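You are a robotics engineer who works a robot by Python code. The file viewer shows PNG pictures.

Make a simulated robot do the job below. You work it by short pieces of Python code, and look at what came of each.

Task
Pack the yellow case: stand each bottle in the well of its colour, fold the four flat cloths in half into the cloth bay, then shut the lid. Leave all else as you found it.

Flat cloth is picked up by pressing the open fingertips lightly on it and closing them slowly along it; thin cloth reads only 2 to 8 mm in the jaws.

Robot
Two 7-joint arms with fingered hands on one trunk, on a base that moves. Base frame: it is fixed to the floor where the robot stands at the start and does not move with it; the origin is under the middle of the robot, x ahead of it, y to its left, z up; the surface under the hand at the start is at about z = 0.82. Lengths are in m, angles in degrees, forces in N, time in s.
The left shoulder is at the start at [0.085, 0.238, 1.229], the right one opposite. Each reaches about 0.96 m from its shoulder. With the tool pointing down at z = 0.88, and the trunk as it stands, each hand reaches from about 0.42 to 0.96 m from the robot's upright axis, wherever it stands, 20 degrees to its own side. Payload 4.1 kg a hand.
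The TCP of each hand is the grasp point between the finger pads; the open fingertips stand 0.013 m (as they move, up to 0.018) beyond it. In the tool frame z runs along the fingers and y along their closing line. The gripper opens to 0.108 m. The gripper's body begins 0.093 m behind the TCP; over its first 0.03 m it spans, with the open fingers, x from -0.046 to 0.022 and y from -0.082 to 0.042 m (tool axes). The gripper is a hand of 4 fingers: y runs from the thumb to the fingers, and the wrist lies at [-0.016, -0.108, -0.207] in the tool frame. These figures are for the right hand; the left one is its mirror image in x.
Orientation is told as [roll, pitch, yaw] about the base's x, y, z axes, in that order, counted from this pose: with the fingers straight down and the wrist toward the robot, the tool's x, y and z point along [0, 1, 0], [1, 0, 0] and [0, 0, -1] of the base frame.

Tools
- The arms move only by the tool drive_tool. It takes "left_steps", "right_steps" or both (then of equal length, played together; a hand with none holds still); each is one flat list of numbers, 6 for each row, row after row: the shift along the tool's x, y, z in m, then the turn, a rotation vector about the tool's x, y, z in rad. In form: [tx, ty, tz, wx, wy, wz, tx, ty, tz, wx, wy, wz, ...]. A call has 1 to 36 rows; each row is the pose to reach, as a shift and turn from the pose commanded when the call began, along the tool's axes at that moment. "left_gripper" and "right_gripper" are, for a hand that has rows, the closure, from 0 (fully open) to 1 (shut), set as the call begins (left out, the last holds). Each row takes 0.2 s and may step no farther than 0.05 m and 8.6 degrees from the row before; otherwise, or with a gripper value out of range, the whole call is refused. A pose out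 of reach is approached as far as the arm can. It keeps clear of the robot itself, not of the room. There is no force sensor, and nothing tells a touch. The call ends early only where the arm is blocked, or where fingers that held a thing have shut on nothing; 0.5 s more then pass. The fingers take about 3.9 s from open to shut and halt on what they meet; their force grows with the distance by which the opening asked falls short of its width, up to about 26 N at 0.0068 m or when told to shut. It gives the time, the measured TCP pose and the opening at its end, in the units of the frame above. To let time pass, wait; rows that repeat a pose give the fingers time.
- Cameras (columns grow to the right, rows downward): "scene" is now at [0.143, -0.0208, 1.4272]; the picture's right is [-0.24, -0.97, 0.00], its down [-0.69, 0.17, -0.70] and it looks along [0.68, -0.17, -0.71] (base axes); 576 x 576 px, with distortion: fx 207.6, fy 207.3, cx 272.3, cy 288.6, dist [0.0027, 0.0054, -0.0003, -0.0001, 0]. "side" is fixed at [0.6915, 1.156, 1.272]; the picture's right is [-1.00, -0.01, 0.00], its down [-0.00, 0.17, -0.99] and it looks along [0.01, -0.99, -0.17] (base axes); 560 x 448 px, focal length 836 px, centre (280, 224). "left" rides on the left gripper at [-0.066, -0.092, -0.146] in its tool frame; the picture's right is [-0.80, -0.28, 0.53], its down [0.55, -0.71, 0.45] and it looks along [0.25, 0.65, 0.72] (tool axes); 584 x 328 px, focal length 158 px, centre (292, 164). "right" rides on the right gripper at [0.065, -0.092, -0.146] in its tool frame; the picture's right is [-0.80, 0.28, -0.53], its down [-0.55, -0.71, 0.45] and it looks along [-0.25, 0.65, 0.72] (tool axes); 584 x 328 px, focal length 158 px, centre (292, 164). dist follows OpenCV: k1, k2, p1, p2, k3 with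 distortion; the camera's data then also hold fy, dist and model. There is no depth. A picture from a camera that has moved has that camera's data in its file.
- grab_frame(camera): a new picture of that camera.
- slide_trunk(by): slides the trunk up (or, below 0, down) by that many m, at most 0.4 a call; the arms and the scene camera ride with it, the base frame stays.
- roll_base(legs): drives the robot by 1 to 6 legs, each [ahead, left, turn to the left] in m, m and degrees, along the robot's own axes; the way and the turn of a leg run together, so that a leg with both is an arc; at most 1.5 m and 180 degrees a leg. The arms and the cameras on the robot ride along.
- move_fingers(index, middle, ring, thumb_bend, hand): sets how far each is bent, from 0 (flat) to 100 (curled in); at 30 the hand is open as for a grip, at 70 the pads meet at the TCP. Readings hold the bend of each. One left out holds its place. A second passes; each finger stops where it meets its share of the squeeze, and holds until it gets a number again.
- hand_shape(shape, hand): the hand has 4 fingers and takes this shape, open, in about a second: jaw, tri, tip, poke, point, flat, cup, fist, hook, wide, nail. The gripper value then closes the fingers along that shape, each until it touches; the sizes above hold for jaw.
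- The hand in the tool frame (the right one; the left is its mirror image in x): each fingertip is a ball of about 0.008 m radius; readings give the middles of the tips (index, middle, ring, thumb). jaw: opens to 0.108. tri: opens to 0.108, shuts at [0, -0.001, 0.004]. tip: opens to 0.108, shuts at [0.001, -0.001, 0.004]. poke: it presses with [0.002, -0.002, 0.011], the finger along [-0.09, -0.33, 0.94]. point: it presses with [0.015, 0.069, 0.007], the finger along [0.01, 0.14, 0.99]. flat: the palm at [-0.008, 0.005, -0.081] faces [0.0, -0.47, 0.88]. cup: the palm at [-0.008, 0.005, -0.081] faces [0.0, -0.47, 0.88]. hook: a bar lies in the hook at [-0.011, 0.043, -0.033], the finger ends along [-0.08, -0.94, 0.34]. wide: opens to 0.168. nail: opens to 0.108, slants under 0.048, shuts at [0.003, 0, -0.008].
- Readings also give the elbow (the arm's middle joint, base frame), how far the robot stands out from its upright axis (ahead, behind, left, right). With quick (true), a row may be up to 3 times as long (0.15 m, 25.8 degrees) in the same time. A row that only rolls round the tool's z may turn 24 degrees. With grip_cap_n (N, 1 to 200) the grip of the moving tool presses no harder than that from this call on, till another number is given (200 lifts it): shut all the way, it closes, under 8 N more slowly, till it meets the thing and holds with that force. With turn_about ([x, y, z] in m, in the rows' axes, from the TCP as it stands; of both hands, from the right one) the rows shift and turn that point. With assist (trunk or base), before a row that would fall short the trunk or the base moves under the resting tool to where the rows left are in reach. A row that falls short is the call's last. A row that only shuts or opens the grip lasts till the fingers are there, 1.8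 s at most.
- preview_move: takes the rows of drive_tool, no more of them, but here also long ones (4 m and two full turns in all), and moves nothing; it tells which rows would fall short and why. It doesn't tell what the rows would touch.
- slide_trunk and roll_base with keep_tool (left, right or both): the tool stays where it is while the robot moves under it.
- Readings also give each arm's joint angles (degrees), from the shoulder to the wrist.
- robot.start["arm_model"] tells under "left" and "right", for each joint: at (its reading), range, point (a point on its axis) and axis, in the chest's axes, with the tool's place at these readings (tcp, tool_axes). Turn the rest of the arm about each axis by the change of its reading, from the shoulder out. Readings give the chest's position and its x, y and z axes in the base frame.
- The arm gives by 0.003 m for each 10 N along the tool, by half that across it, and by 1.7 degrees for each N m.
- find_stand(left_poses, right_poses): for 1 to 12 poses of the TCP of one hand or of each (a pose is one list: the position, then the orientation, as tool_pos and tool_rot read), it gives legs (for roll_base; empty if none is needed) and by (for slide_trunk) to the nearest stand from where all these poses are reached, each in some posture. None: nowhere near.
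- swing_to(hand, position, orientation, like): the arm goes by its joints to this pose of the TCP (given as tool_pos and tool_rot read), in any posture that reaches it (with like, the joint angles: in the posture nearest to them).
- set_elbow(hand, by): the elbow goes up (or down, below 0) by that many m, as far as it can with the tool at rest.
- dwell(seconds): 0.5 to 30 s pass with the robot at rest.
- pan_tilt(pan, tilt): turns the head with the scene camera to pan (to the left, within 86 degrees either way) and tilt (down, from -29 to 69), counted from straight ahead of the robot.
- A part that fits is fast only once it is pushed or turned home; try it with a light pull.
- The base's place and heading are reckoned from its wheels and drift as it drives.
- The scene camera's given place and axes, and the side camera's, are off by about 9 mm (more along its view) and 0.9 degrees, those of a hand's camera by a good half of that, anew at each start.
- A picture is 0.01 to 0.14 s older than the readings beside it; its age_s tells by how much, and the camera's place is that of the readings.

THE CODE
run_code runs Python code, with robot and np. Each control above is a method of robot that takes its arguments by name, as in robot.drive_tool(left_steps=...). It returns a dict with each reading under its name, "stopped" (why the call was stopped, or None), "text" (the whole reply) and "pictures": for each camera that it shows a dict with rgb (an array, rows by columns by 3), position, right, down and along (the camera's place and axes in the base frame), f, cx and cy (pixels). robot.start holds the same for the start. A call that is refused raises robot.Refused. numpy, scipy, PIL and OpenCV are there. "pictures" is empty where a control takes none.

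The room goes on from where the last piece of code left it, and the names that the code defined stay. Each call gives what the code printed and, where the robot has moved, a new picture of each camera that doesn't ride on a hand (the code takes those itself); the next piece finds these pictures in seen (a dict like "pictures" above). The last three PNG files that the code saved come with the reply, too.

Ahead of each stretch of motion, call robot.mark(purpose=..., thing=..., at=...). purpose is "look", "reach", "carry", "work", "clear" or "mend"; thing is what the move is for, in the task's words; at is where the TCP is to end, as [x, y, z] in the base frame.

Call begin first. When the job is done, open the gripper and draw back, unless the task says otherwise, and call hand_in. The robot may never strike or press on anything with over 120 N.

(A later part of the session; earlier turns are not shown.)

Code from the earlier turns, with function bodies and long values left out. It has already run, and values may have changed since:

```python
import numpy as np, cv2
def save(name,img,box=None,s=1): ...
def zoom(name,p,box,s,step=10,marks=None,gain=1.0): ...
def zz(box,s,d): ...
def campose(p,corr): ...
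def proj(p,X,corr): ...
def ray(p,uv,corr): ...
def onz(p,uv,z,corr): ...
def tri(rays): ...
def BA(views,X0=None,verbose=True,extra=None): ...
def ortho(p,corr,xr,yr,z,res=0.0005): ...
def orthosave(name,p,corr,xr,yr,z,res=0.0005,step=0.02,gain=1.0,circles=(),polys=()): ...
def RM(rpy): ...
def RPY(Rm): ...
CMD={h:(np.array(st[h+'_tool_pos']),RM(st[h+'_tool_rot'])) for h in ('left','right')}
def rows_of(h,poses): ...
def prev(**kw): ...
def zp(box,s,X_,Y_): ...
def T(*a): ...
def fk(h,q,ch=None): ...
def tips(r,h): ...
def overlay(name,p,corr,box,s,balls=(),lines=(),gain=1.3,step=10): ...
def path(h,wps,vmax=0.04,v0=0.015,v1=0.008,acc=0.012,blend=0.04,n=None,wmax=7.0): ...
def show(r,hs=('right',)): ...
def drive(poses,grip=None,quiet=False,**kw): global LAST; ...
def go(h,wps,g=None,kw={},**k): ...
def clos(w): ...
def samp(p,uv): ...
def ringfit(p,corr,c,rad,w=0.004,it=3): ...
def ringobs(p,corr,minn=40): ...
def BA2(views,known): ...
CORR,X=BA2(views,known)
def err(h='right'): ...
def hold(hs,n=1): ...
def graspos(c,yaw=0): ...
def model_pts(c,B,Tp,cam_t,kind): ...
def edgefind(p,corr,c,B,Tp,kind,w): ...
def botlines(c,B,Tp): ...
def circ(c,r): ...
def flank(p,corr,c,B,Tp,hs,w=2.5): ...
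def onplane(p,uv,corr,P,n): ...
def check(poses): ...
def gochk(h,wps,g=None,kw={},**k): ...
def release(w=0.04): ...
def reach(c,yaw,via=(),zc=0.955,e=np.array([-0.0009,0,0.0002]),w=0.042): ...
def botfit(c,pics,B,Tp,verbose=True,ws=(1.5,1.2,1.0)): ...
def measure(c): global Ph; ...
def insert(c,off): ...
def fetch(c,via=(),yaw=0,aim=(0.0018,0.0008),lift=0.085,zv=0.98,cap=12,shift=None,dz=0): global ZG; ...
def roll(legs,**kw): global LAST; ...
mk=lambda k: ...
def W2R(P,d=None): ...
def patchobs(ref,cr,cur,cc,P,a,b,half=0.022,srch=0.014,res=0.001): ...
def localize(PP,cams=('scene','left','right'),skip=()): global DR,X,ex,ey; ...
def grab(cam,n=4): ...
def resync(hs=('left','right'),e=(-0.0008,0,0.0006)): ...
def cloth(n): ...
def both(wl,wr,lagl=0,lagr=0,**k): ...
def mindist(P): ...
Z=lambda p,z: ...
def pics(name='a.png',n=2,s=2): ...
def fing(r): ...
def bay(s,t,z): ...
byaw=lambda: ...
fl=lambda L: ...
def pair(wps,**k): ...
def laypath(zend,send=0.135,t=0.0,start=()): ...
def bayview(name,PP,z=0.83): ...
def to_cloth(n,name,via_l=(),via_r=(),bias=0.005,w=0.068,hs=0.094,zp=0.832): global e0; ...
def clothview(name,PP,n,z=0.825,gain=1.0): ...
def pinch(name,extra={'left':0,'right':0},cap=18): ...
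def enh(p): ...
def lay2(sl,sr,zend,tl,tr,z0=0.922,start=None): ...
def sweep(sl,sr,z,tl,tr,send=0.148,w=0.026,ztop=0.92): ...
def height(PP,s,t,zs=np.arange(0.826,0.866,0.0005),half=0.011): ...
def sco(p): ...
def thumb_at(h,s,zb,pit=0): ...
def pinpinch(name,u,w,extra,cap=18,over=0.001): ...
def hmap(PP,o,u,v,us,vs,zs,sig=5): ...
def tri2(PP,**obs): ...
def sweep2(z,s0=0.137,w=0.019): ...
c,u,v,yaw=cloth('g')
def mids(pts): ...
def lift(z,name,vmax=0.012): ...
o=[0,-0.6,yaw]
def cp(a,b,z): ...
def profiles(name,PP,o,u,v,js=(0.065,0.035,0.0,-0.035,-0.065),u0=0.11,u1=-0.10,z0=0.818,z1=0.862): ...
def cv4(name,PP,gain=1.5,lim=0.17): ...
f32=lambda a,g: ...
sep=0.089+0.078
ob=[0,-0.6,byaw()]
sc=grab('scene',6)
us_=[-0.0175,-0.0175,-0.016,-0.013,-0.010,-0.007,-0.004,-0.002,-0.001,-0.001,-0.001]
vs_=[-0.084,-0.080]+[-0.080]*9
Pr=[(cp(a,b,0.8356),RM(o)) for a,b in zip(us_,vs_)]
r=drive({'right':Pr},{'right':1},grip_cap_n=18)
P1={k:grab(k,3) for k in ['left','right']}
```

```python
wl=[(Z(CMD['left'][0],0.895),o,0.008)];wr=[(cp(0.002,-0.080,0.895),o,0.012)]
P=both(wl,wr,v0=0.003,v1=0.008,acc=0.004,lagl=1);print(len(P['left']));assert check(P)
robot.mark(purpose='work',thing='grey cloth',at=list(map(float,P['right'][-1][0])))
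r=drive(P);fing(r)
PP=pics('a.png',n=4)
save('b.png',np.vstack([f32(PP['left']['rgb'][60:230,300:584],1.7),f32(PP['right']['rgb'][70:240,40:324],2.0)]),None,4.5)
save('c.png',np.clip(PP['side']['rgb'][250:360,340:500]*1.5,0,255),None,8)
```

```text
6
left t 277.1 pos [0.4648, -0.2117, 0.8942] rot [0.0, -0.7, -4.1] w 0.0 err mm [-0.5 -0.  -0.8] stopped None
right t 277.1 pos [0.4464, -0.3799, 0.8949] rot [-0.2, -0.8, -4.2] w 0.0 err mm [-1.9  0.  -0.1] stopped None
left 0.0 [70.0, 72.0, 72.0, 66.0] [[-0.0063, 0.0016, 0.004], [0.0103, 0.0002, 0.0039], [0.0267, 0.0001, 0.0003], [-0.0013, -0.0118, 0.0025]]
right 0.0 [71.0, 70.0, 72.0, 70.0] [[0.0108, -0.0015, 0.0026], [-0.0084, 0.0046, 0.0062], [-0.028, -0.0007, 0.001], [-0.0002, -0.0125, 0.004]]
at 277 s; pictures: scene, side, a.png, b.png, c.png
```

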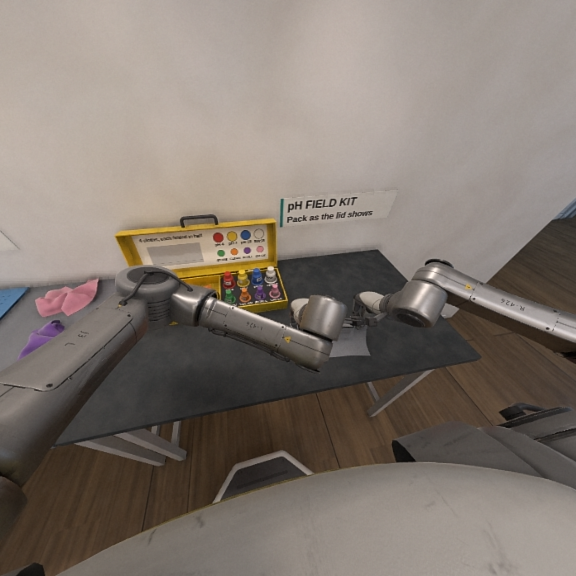

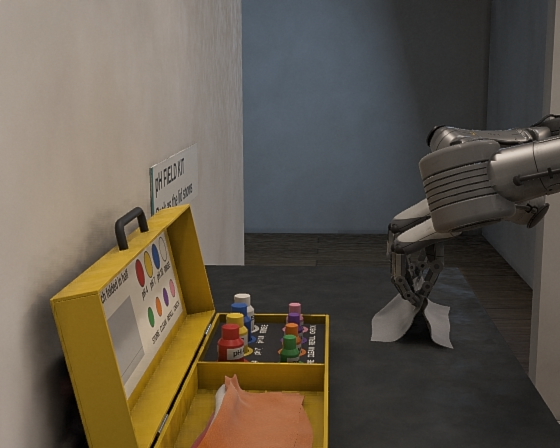

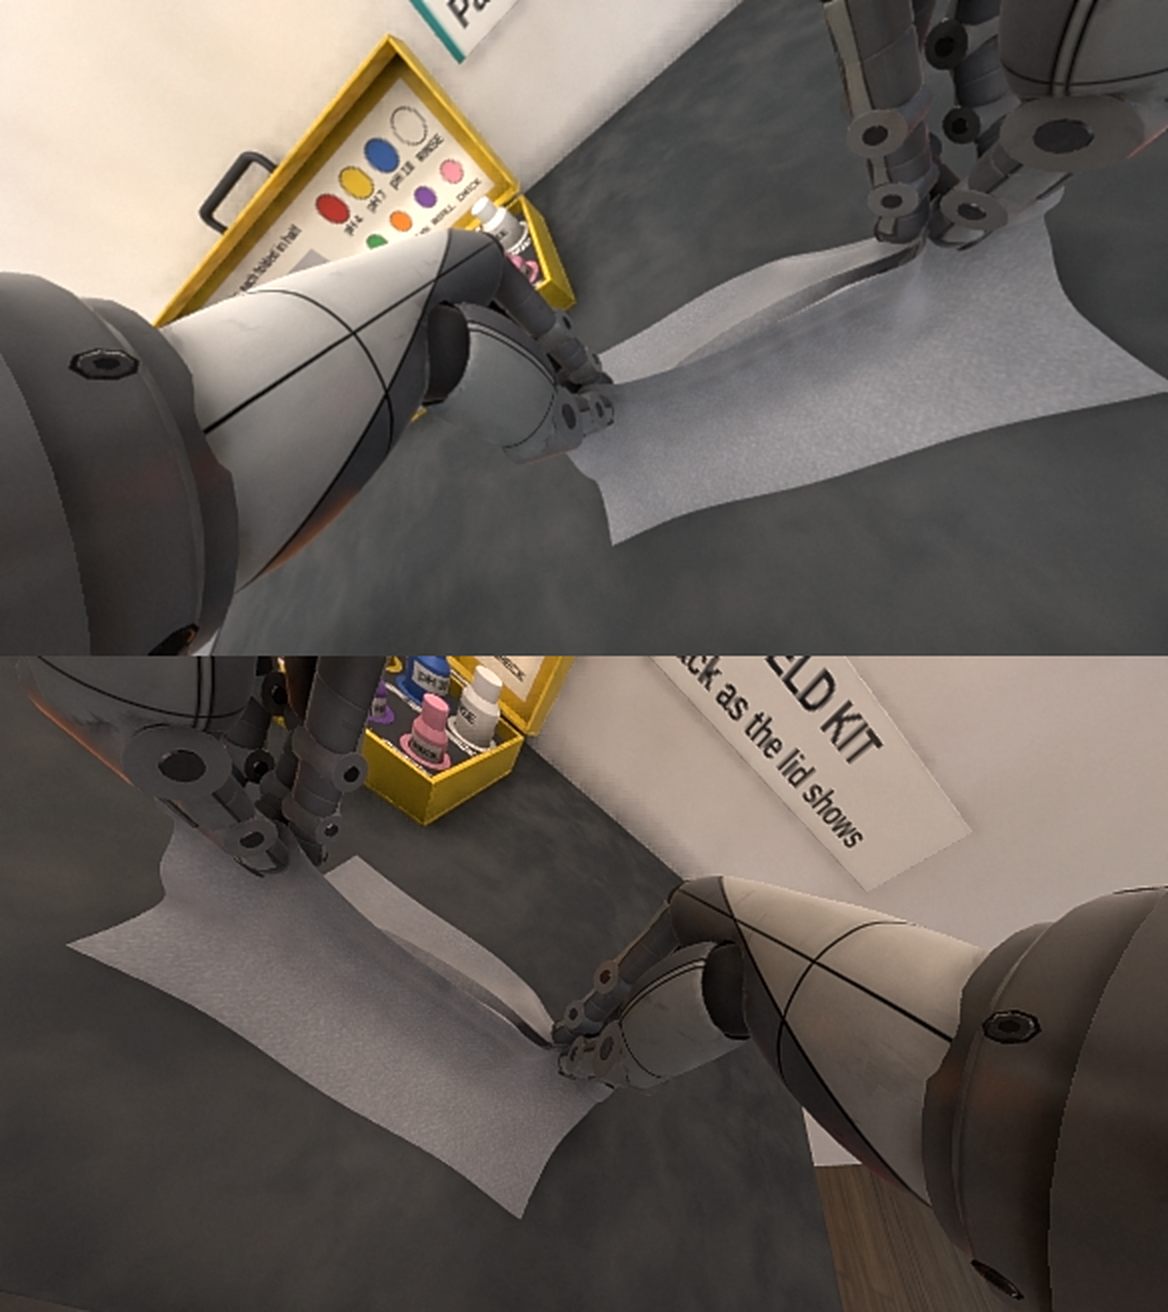

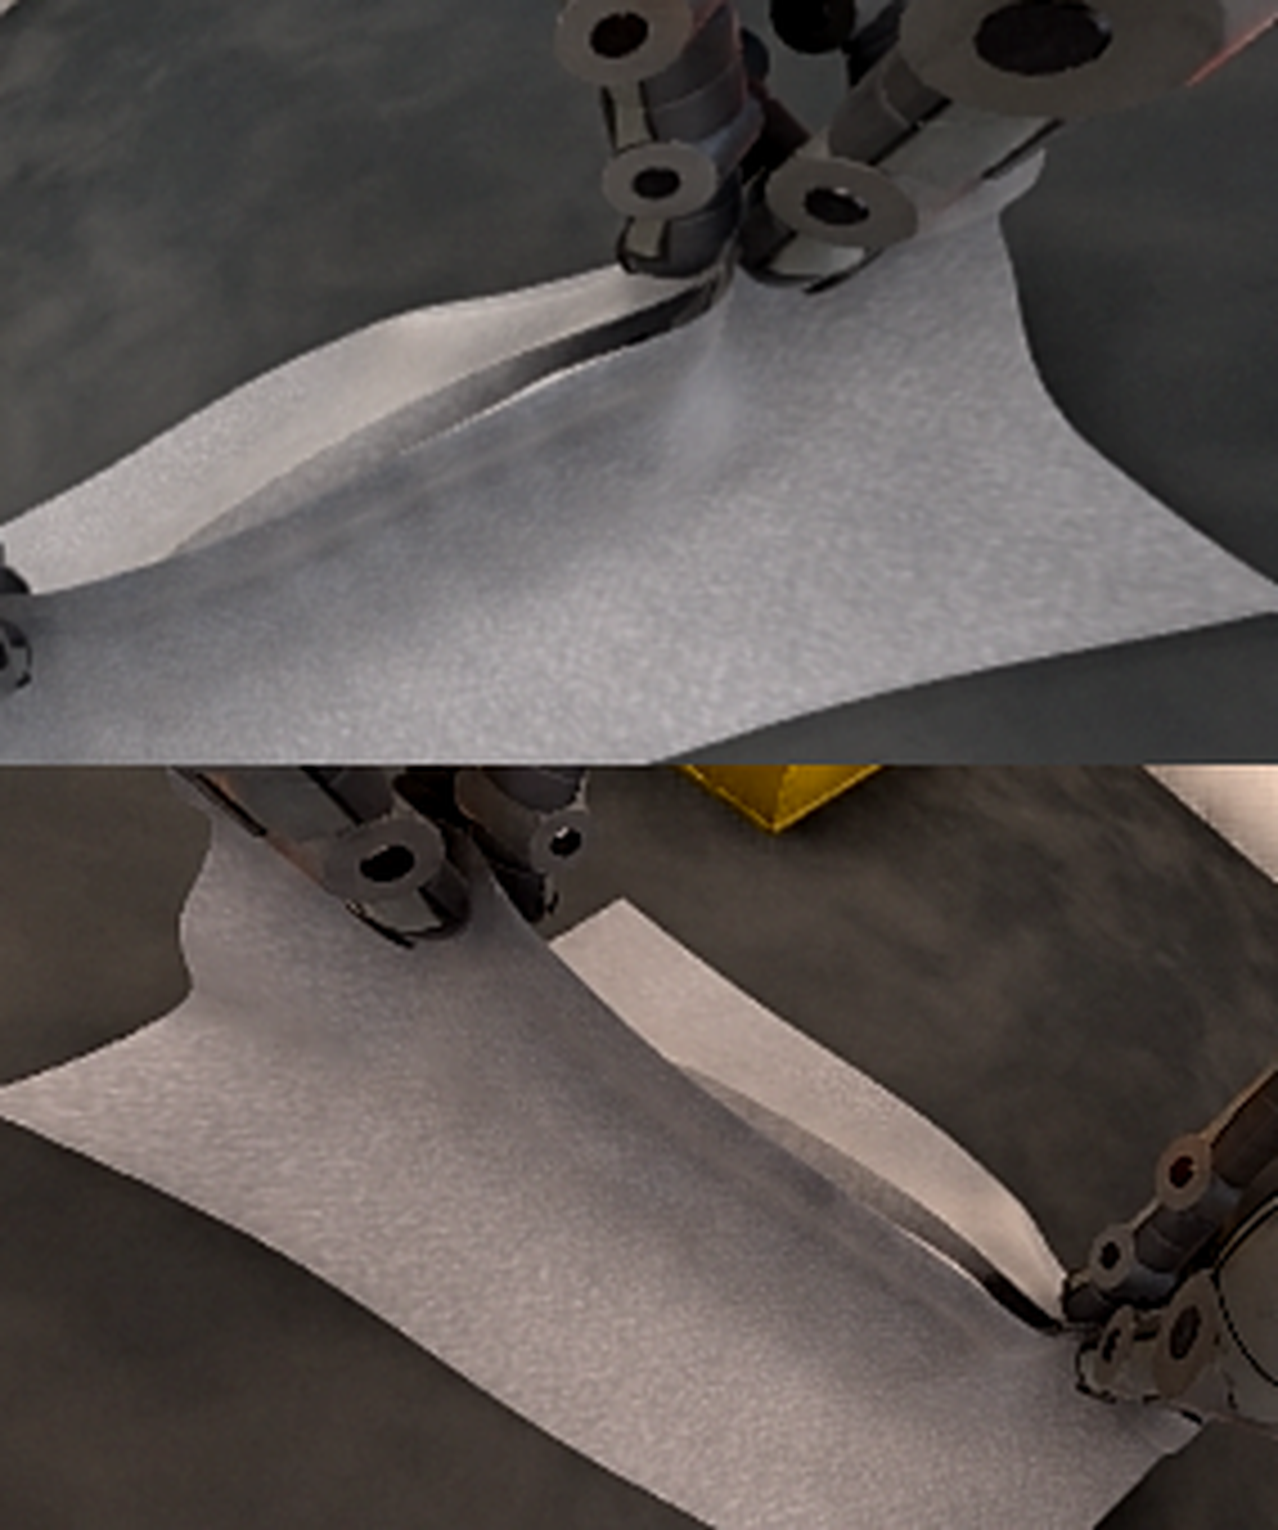

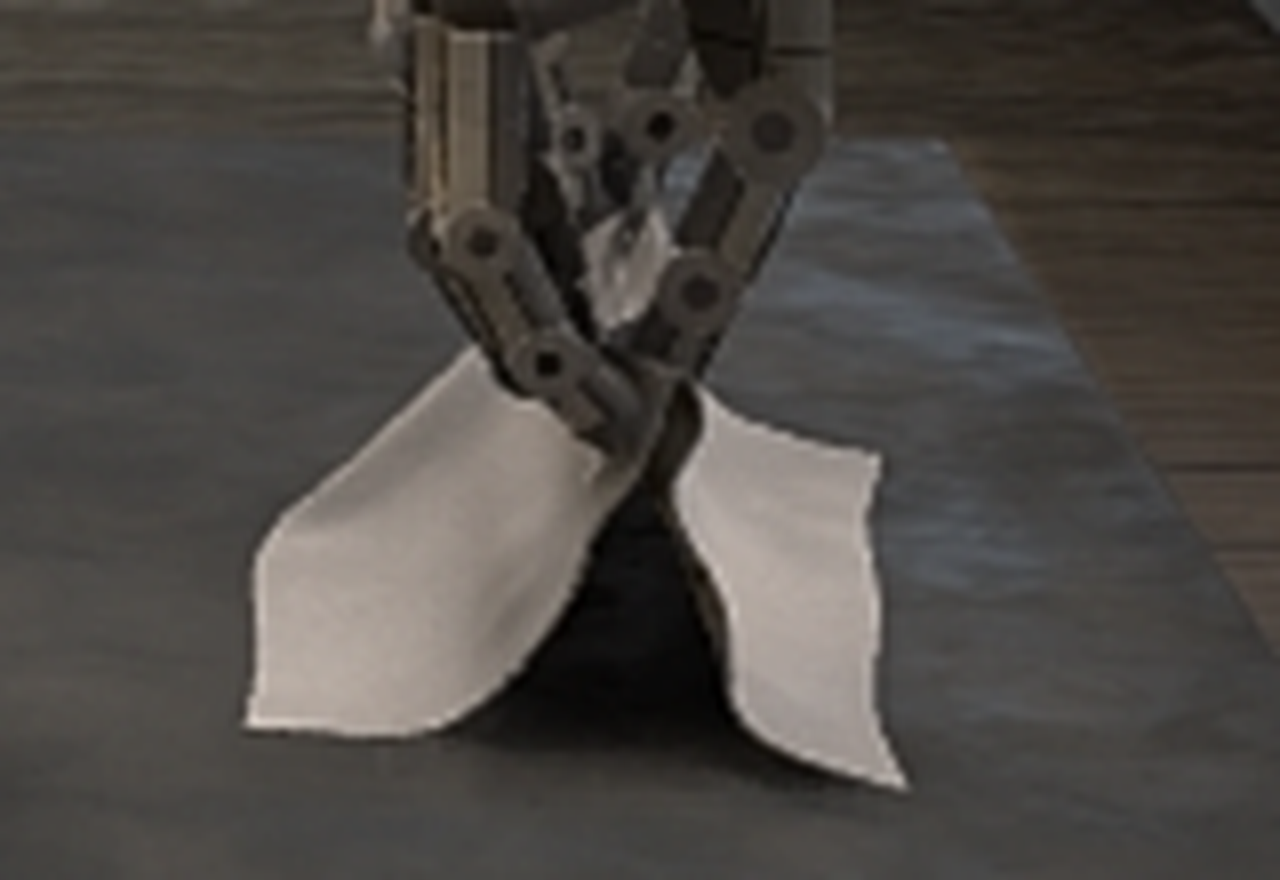

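```python
by=byaw()
m=(CMD['left'][0]+CMD['right'][0])/2;d=CMD['left'][0]-CMD['right'][0];y0=np.degrees(np.arctan2(-d[0],d[1]));print(y0,yaw)
dy=y0-yaw
P=pair([(np.array([m[0]+0.025,m[1]+0.01,0.962]),[0,0,y0],0.022),(np.array([0.545,-0.13,0.972]),[0,0,y0],0.036),(bay(-0.05,0.002,0.968),[0,0,by+0.3*dy],0.036)],v0=0.008,v1=0.008,acc=0.007,blend=0.04)
print(len(P['left']),RPY(P['left'][-1][1]));assert check(P)
robot.mark(purpose='carry',thing='grey cloth',at=list(map(float,bay(0.135,-0.083,0.86))))
r=drive(P);fing(r)
PP=pics('a.png')
save('b.png',PP['side']['rgb'][250:448,200:440],None,5)
save('c.png',PP['scene']['rgb'][270:370,90:230],None,8)
```

```text
-5.780109153277672 -4.085462084740508
20 [-0.     -0.6    -2.4777]
left t 282.5 pos [0.5909, 0.2794, 0.9671] rot [0.1, -0.7, -2.6] w 0.0 err mm [-1.4  0.3 -0.9] stopped None
right t 282.5 pos [0.5784, 0.1108, 0.9676] rot [0.0, -0.4, -2.5] w 0.0 err mm [-1.6  0.3 -0.4] stopped None
left 0.0 [70.0, 72.0, 72.0, 66.0] [[-0.0063, 0.0016, 0.004], [0.0103, 0.0002, 0.0039], [0.0267, 0.0001, 0.0003], [-0.0013, -0.0118, 0.0025]]
right 0.0 [71.0, 70.0, 72.0, 70.0] [[0.0108, -0.0015, 0.0026], [-0.0084, 0.0046, 0.0062], [-0.028, -0.0007, 0.001], [-0.0002, -0.0125, 0.004]]
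at 283 s; pictures: scene, side, a.png, b.png, c.png
```

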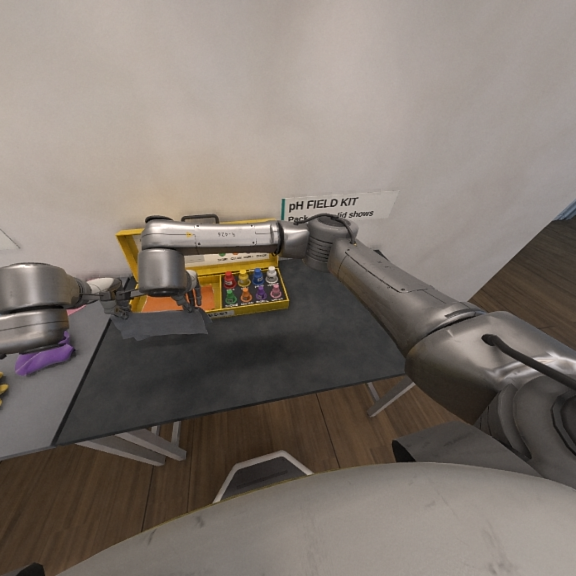

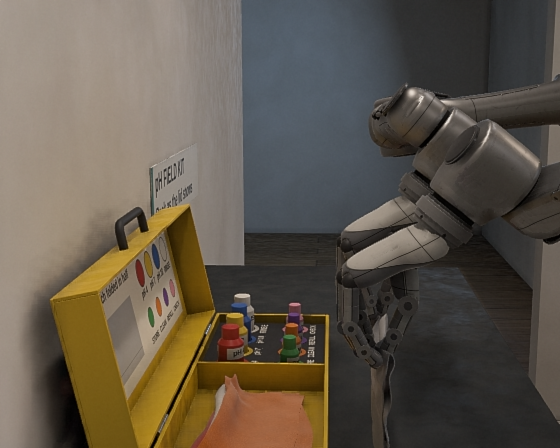

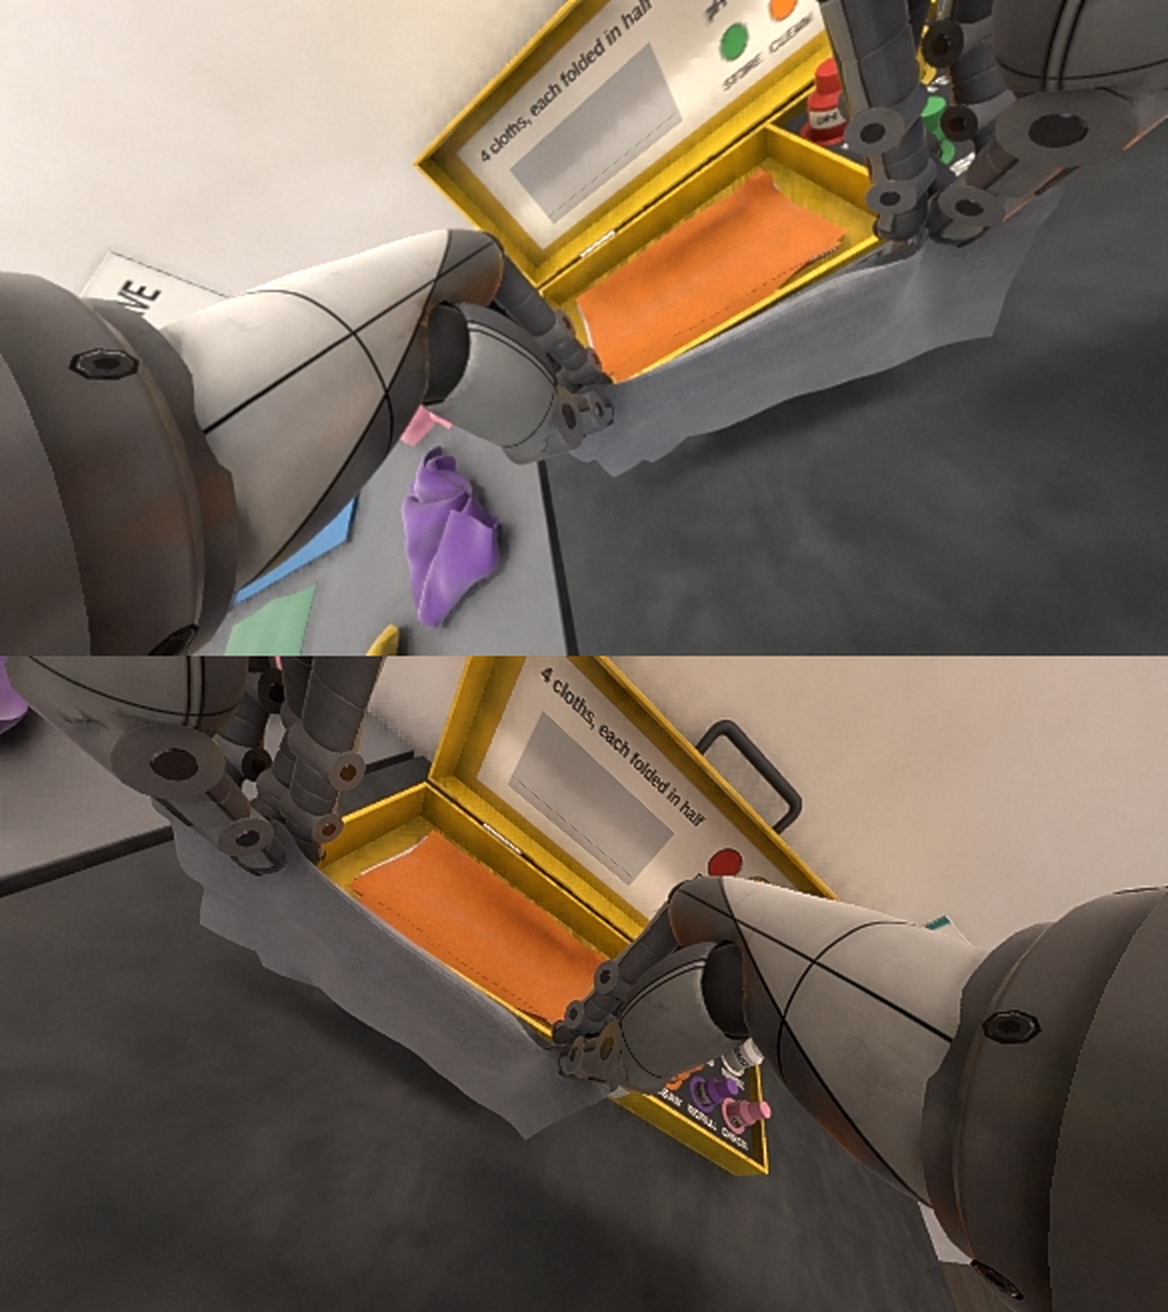

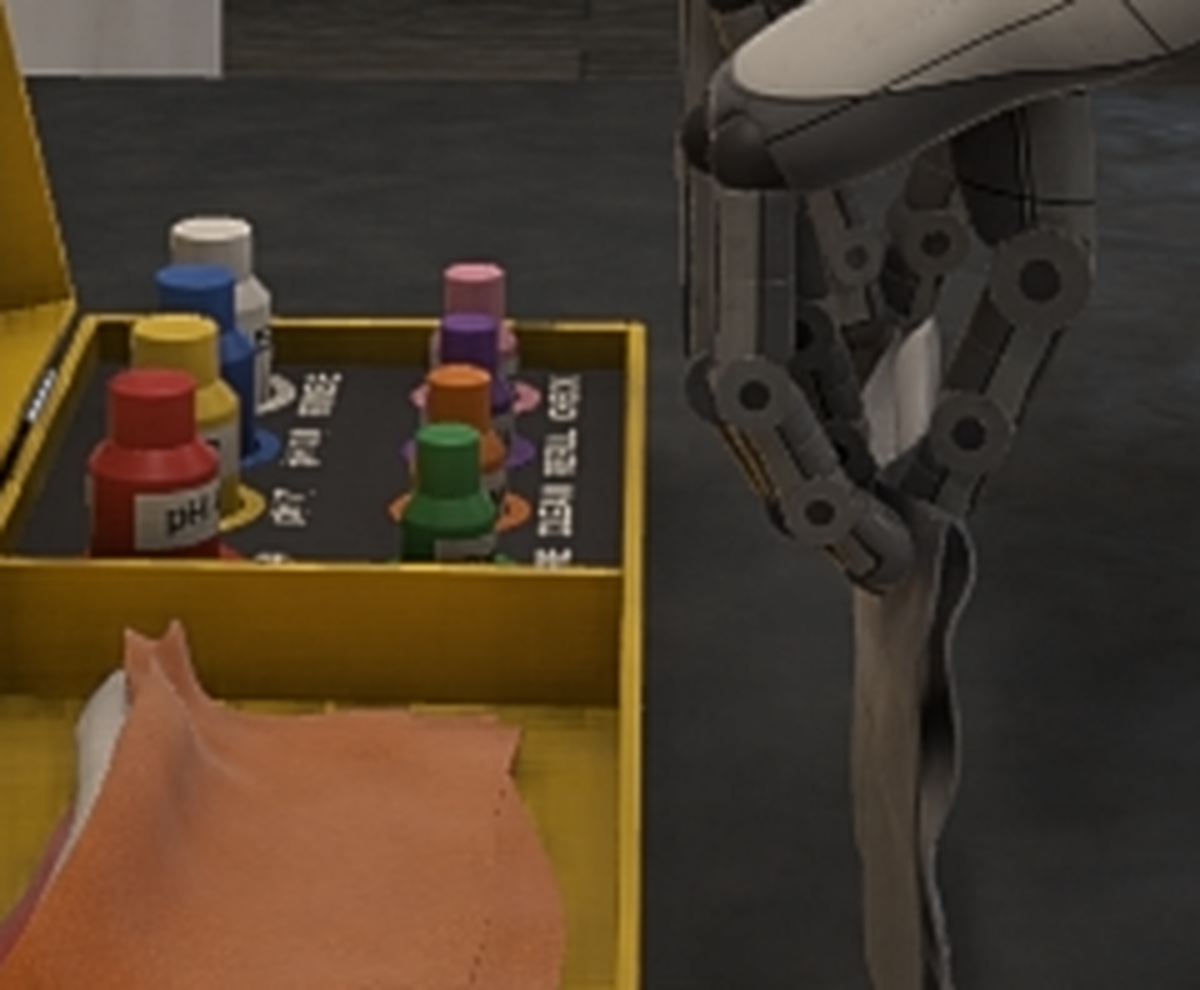

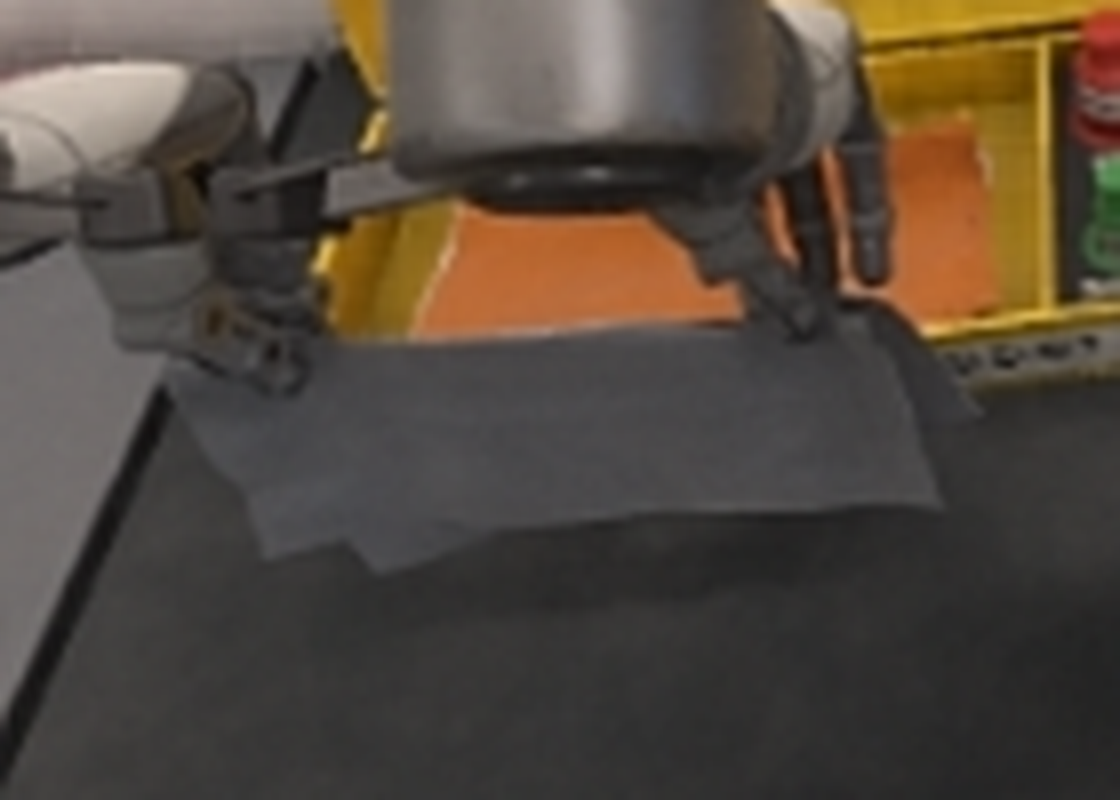

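```python
for nm,a,b,s_ in (('NL',(306.5,238.5),(100,133.5),(122.7,339.2)),('FL',(326,231),(129,160),(136.6,341.4)),('NR',(496,168.5),(262.5,241.5),(207.5,333.4))):
    print(nm,sco(tri2(PP,left=a,right=b)),sco(tri2(PP,left=a,right=b,scene=s_)))
t0,d0=ray(PP['scene'],(212.6,321.6),CORR['scene'])
for z in (0.86,0.87,0.88,0.89): print('FR',sco(t0+d0*(z-t0[2])/d0[2]))
for h in CMD: print(h,sco(CMD[h][0]))
print('orange peak',sco(tri2(PP,left=(382,85.5),side=(235.3,374))))
```

```text
NL [-0.0715  0.1256  0.8841] [-0.0676  0.1323  0.8713]
FL [-0.0604  0.1123  0.8256] [-0.0658  0.1047  0.845 ]
NR [-0.0845 -0.1119  0.857 ] [-0.0837 -0.1129  0.8556]
FR [-0.0422 -0.1296  0.86  ]
FR [-0.0499 -0.1316  0.87  ]
FR [-0.0575 -0.1336  0.88  ]
FR [-0.0652 -0.1355  0.89  ]
left [-0.0492  0.0865  0.968 ]
right [-0.0508 -0.0825  0.968 ]
orange peak [ 0.1256 -0.1166  0.865 ]
at 283 s; pictures: none, as the robot has not moved
```

```python
P=laypath(0.860,send=0.139,t=0.002)
print(len(P['left']));assert check(P)
robot.mark(purpose='carry',thing='grey cloth',at=list(map(float,P['right'][-1][0])))
r=drive(P);fing(r)
PP=pics('a.png');bayview('b.png',PP,0.84)
save('c.png',PP['side']['rgb'][300:448,160:360],None,6)
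```

```text
19
left t 287.2 pos [0.7793, 0.267, 0.8595] rot [0.0, -0.6, -2.2] w 0.0 err mm [-0.9 -0.1 -0.5] stopped None
right t 287.2 pos [0.7676, 0.0989, 0.8597] rot [-0.1, -0.5, -2.0] w 0.0 err mm [-1.8  0.6 -0.3] stopped None
left 0.0 [70.0, 72.0, 72.0, 66.0] [[-0.0063, 0.0016, 0.004], [0.0103, 0.0002, 0.0039], [0.0267, 0.0001, 0.0003], [-0.0013, -0.0118, 0.0025]]
right 0.0 [71.0, 70.0, 72.0, 70.0] [[0.0108, -0.0015, 0.0026], [-0.0084, 0.0046, 0.0062], [-0.028, -0.0007, 0.001], [-0.0002, -0.0125, 0.004]]
at 287 s; pictures: scene, side, a.png, b.png, c.png
```

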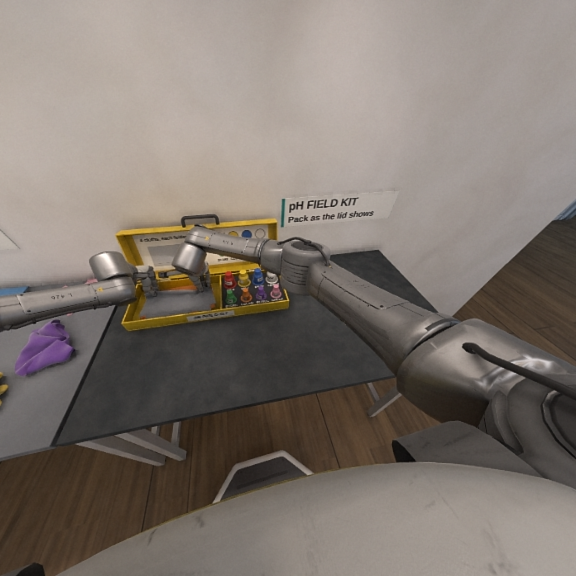

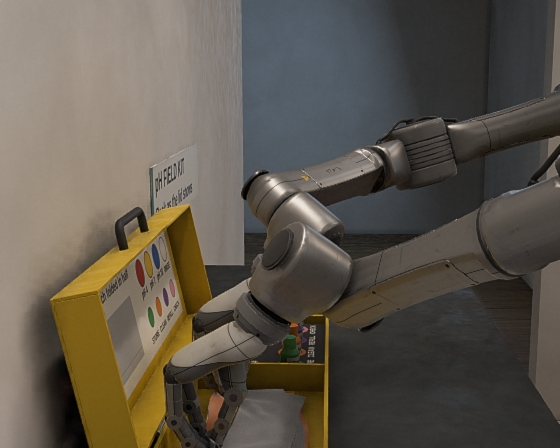

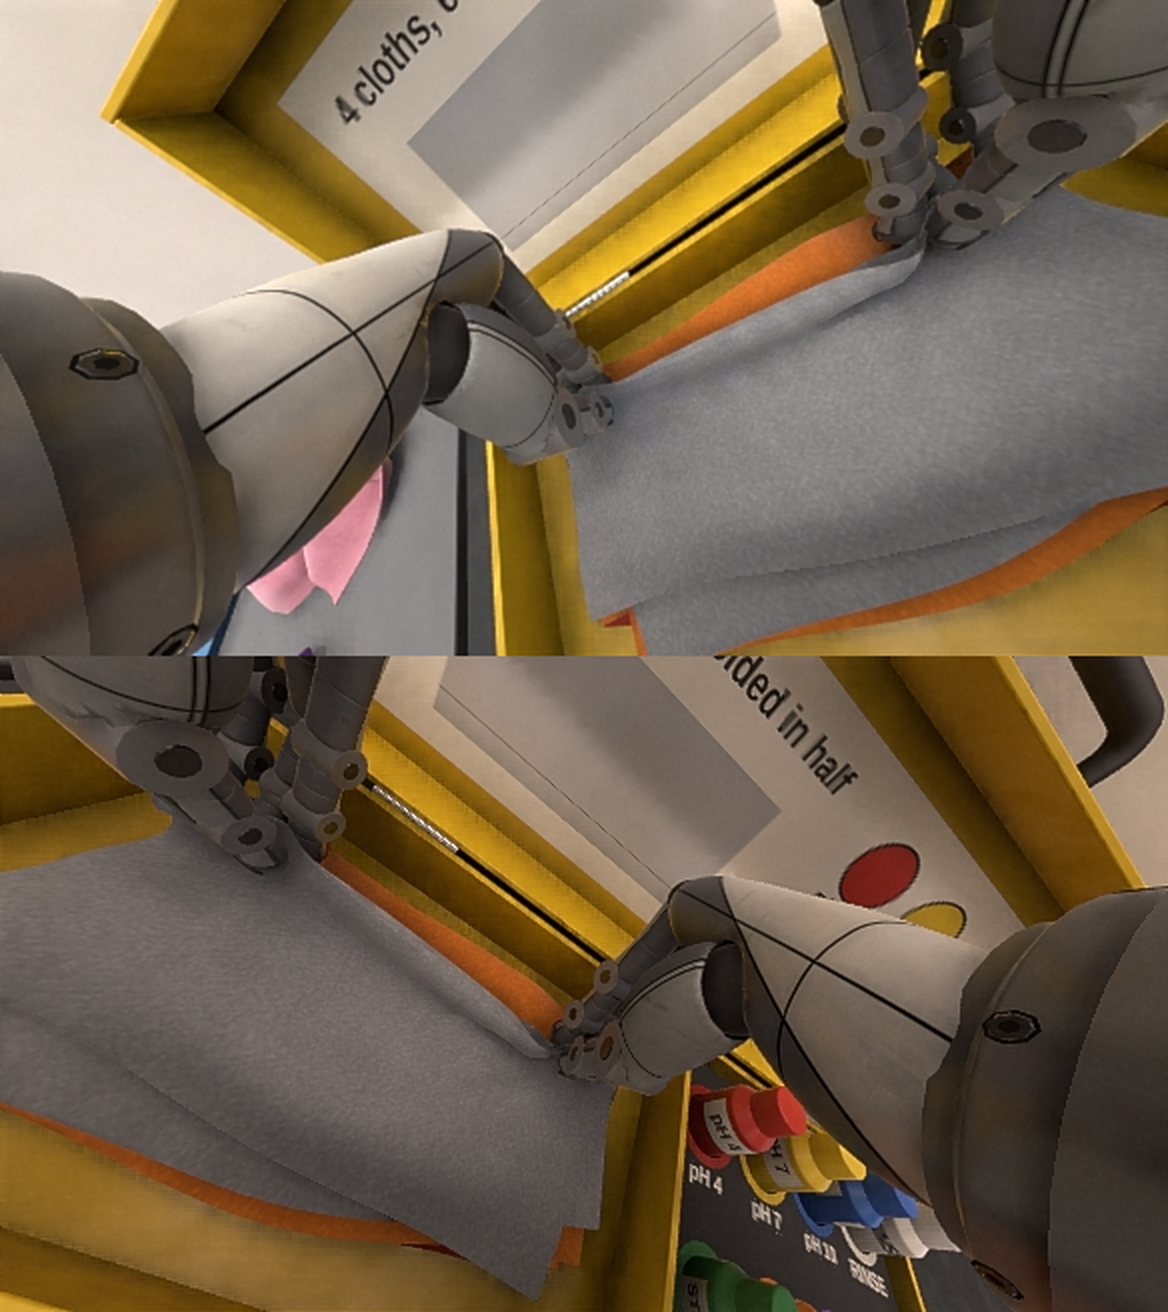

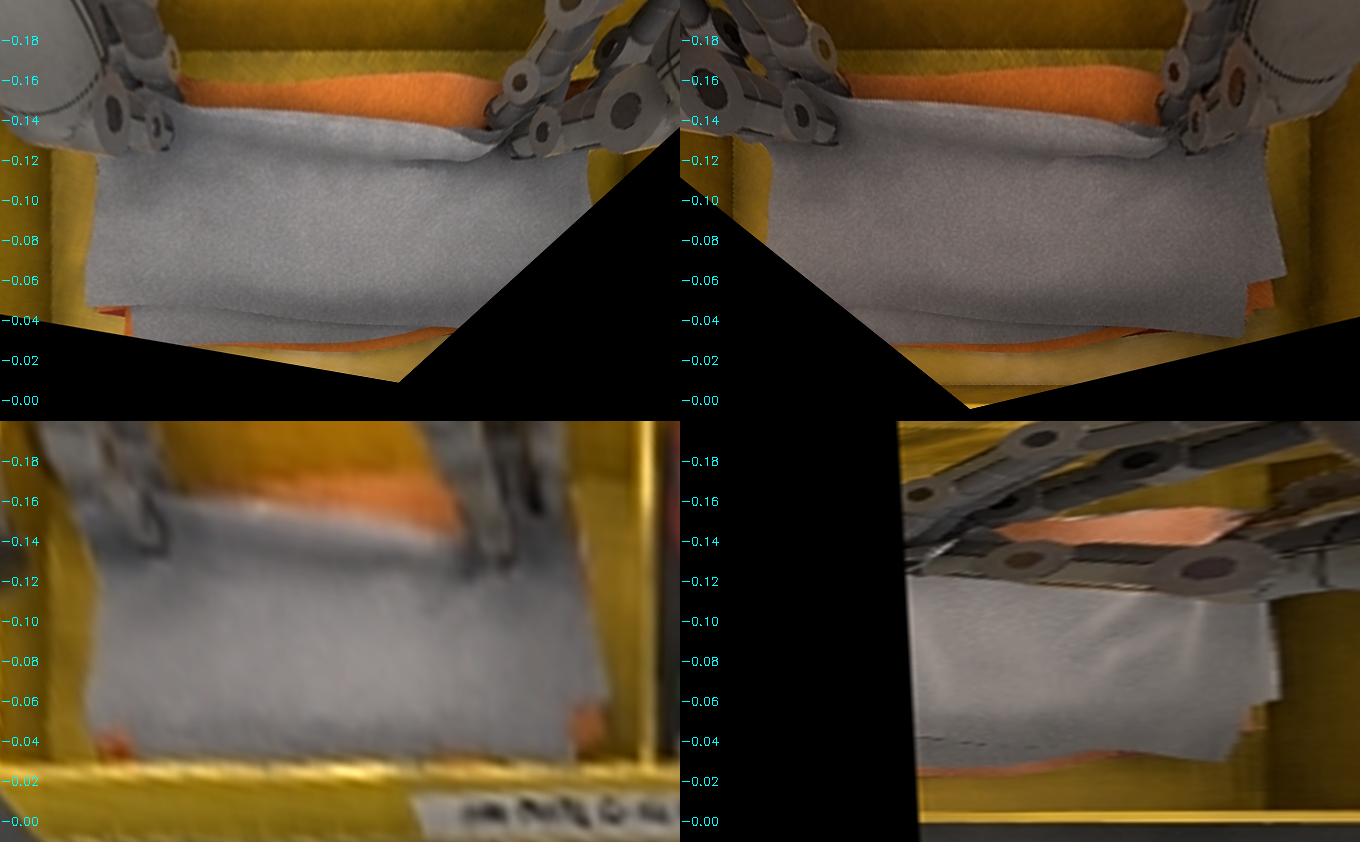

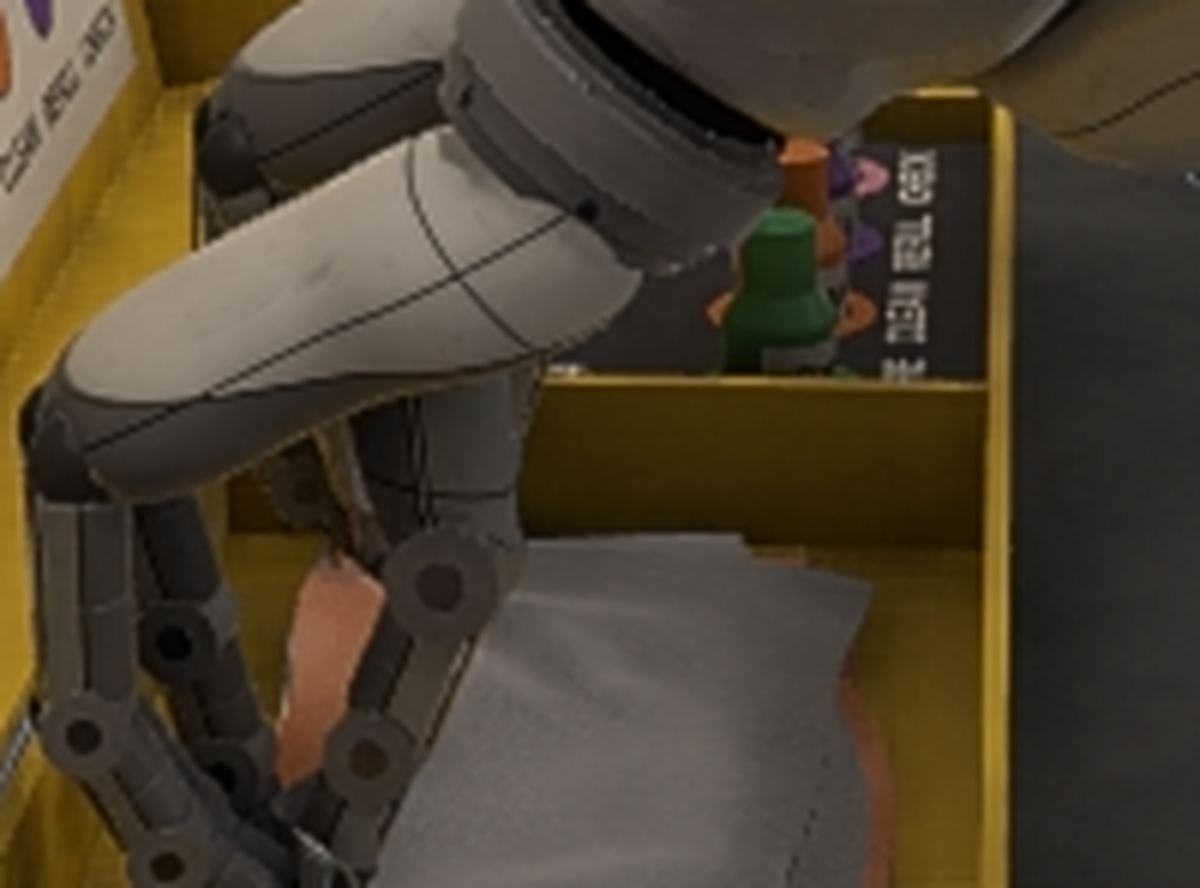

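```python
def sweep3(z,s0=0.139,w=0.019):
    wp={}
    for h in CMD:
        t=sco(CMD[h][0])[1];ob=[0,-0.6,byaw()];t2=t+(0.006 if h=='left' else -0.006)
        wp[h]=[(bay(s0+0.009,t,z+0.0005),CMD[h][1],0.0025),(bay(0.158,t,z+0.007),ob,0.006),(bay(0.160,t,z+0.03),ob,0.009),(bay(0.10,t2,0.94),ob,0.025)]
    P=both(wp['left'],wp['right'],v0=0.001,v1=0.015,acc=0.004,blend=0.012);assert check(P);print(len(P['left']))
    return drive(P,{'left':clos(w),'right':clos(w)})
robot.mark(purpose='clear',thing='grey cloth',at=list(map(float,bay(0.10,-0.088,0.94))))
r=sweep3(0.860);fing(r)
PP=pics('a.png',n=4);bayview('b.png',PP,0.84)
save('c.png',PP['side']['rgb'][300:448,160:360],None,6)
```

```text
14
left t 290.6 pos [0.7401, 0.2753, 0.9396] rot [-0.1, -0.7, -3.5] w 0.0205 err mm [-1.5 -0.2 -0.4] stopped None
right t 290.6 pos [0.7282, 0.0955, 0.9399] rot [-0.1, -0.9, -3.7] w 0.0203 err mm [-1.9  0.7 -0.1] stopped None
left 0.0205 [63.0, 63.0, 63.0, 62.0] [[-0.0093, 0.017, 0.0045], [0.0096, 0.0172, 0.0044], [0.0269, 0.0188, -0.0005], [0.0008, -0.0193, 0.0031]]
right 0.0203 [63.0, 62.0, 63.0, 62.0] [[0.0085, 0.0164, 0.004], [-0.0093, 0.0174, 0.0052], [-0.0287, 0.0177, 0.0013], [-0.0012, -0.0187, 0.003]]
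at 291 s; pictures: scene, side, a.png, b.png, c.png
```

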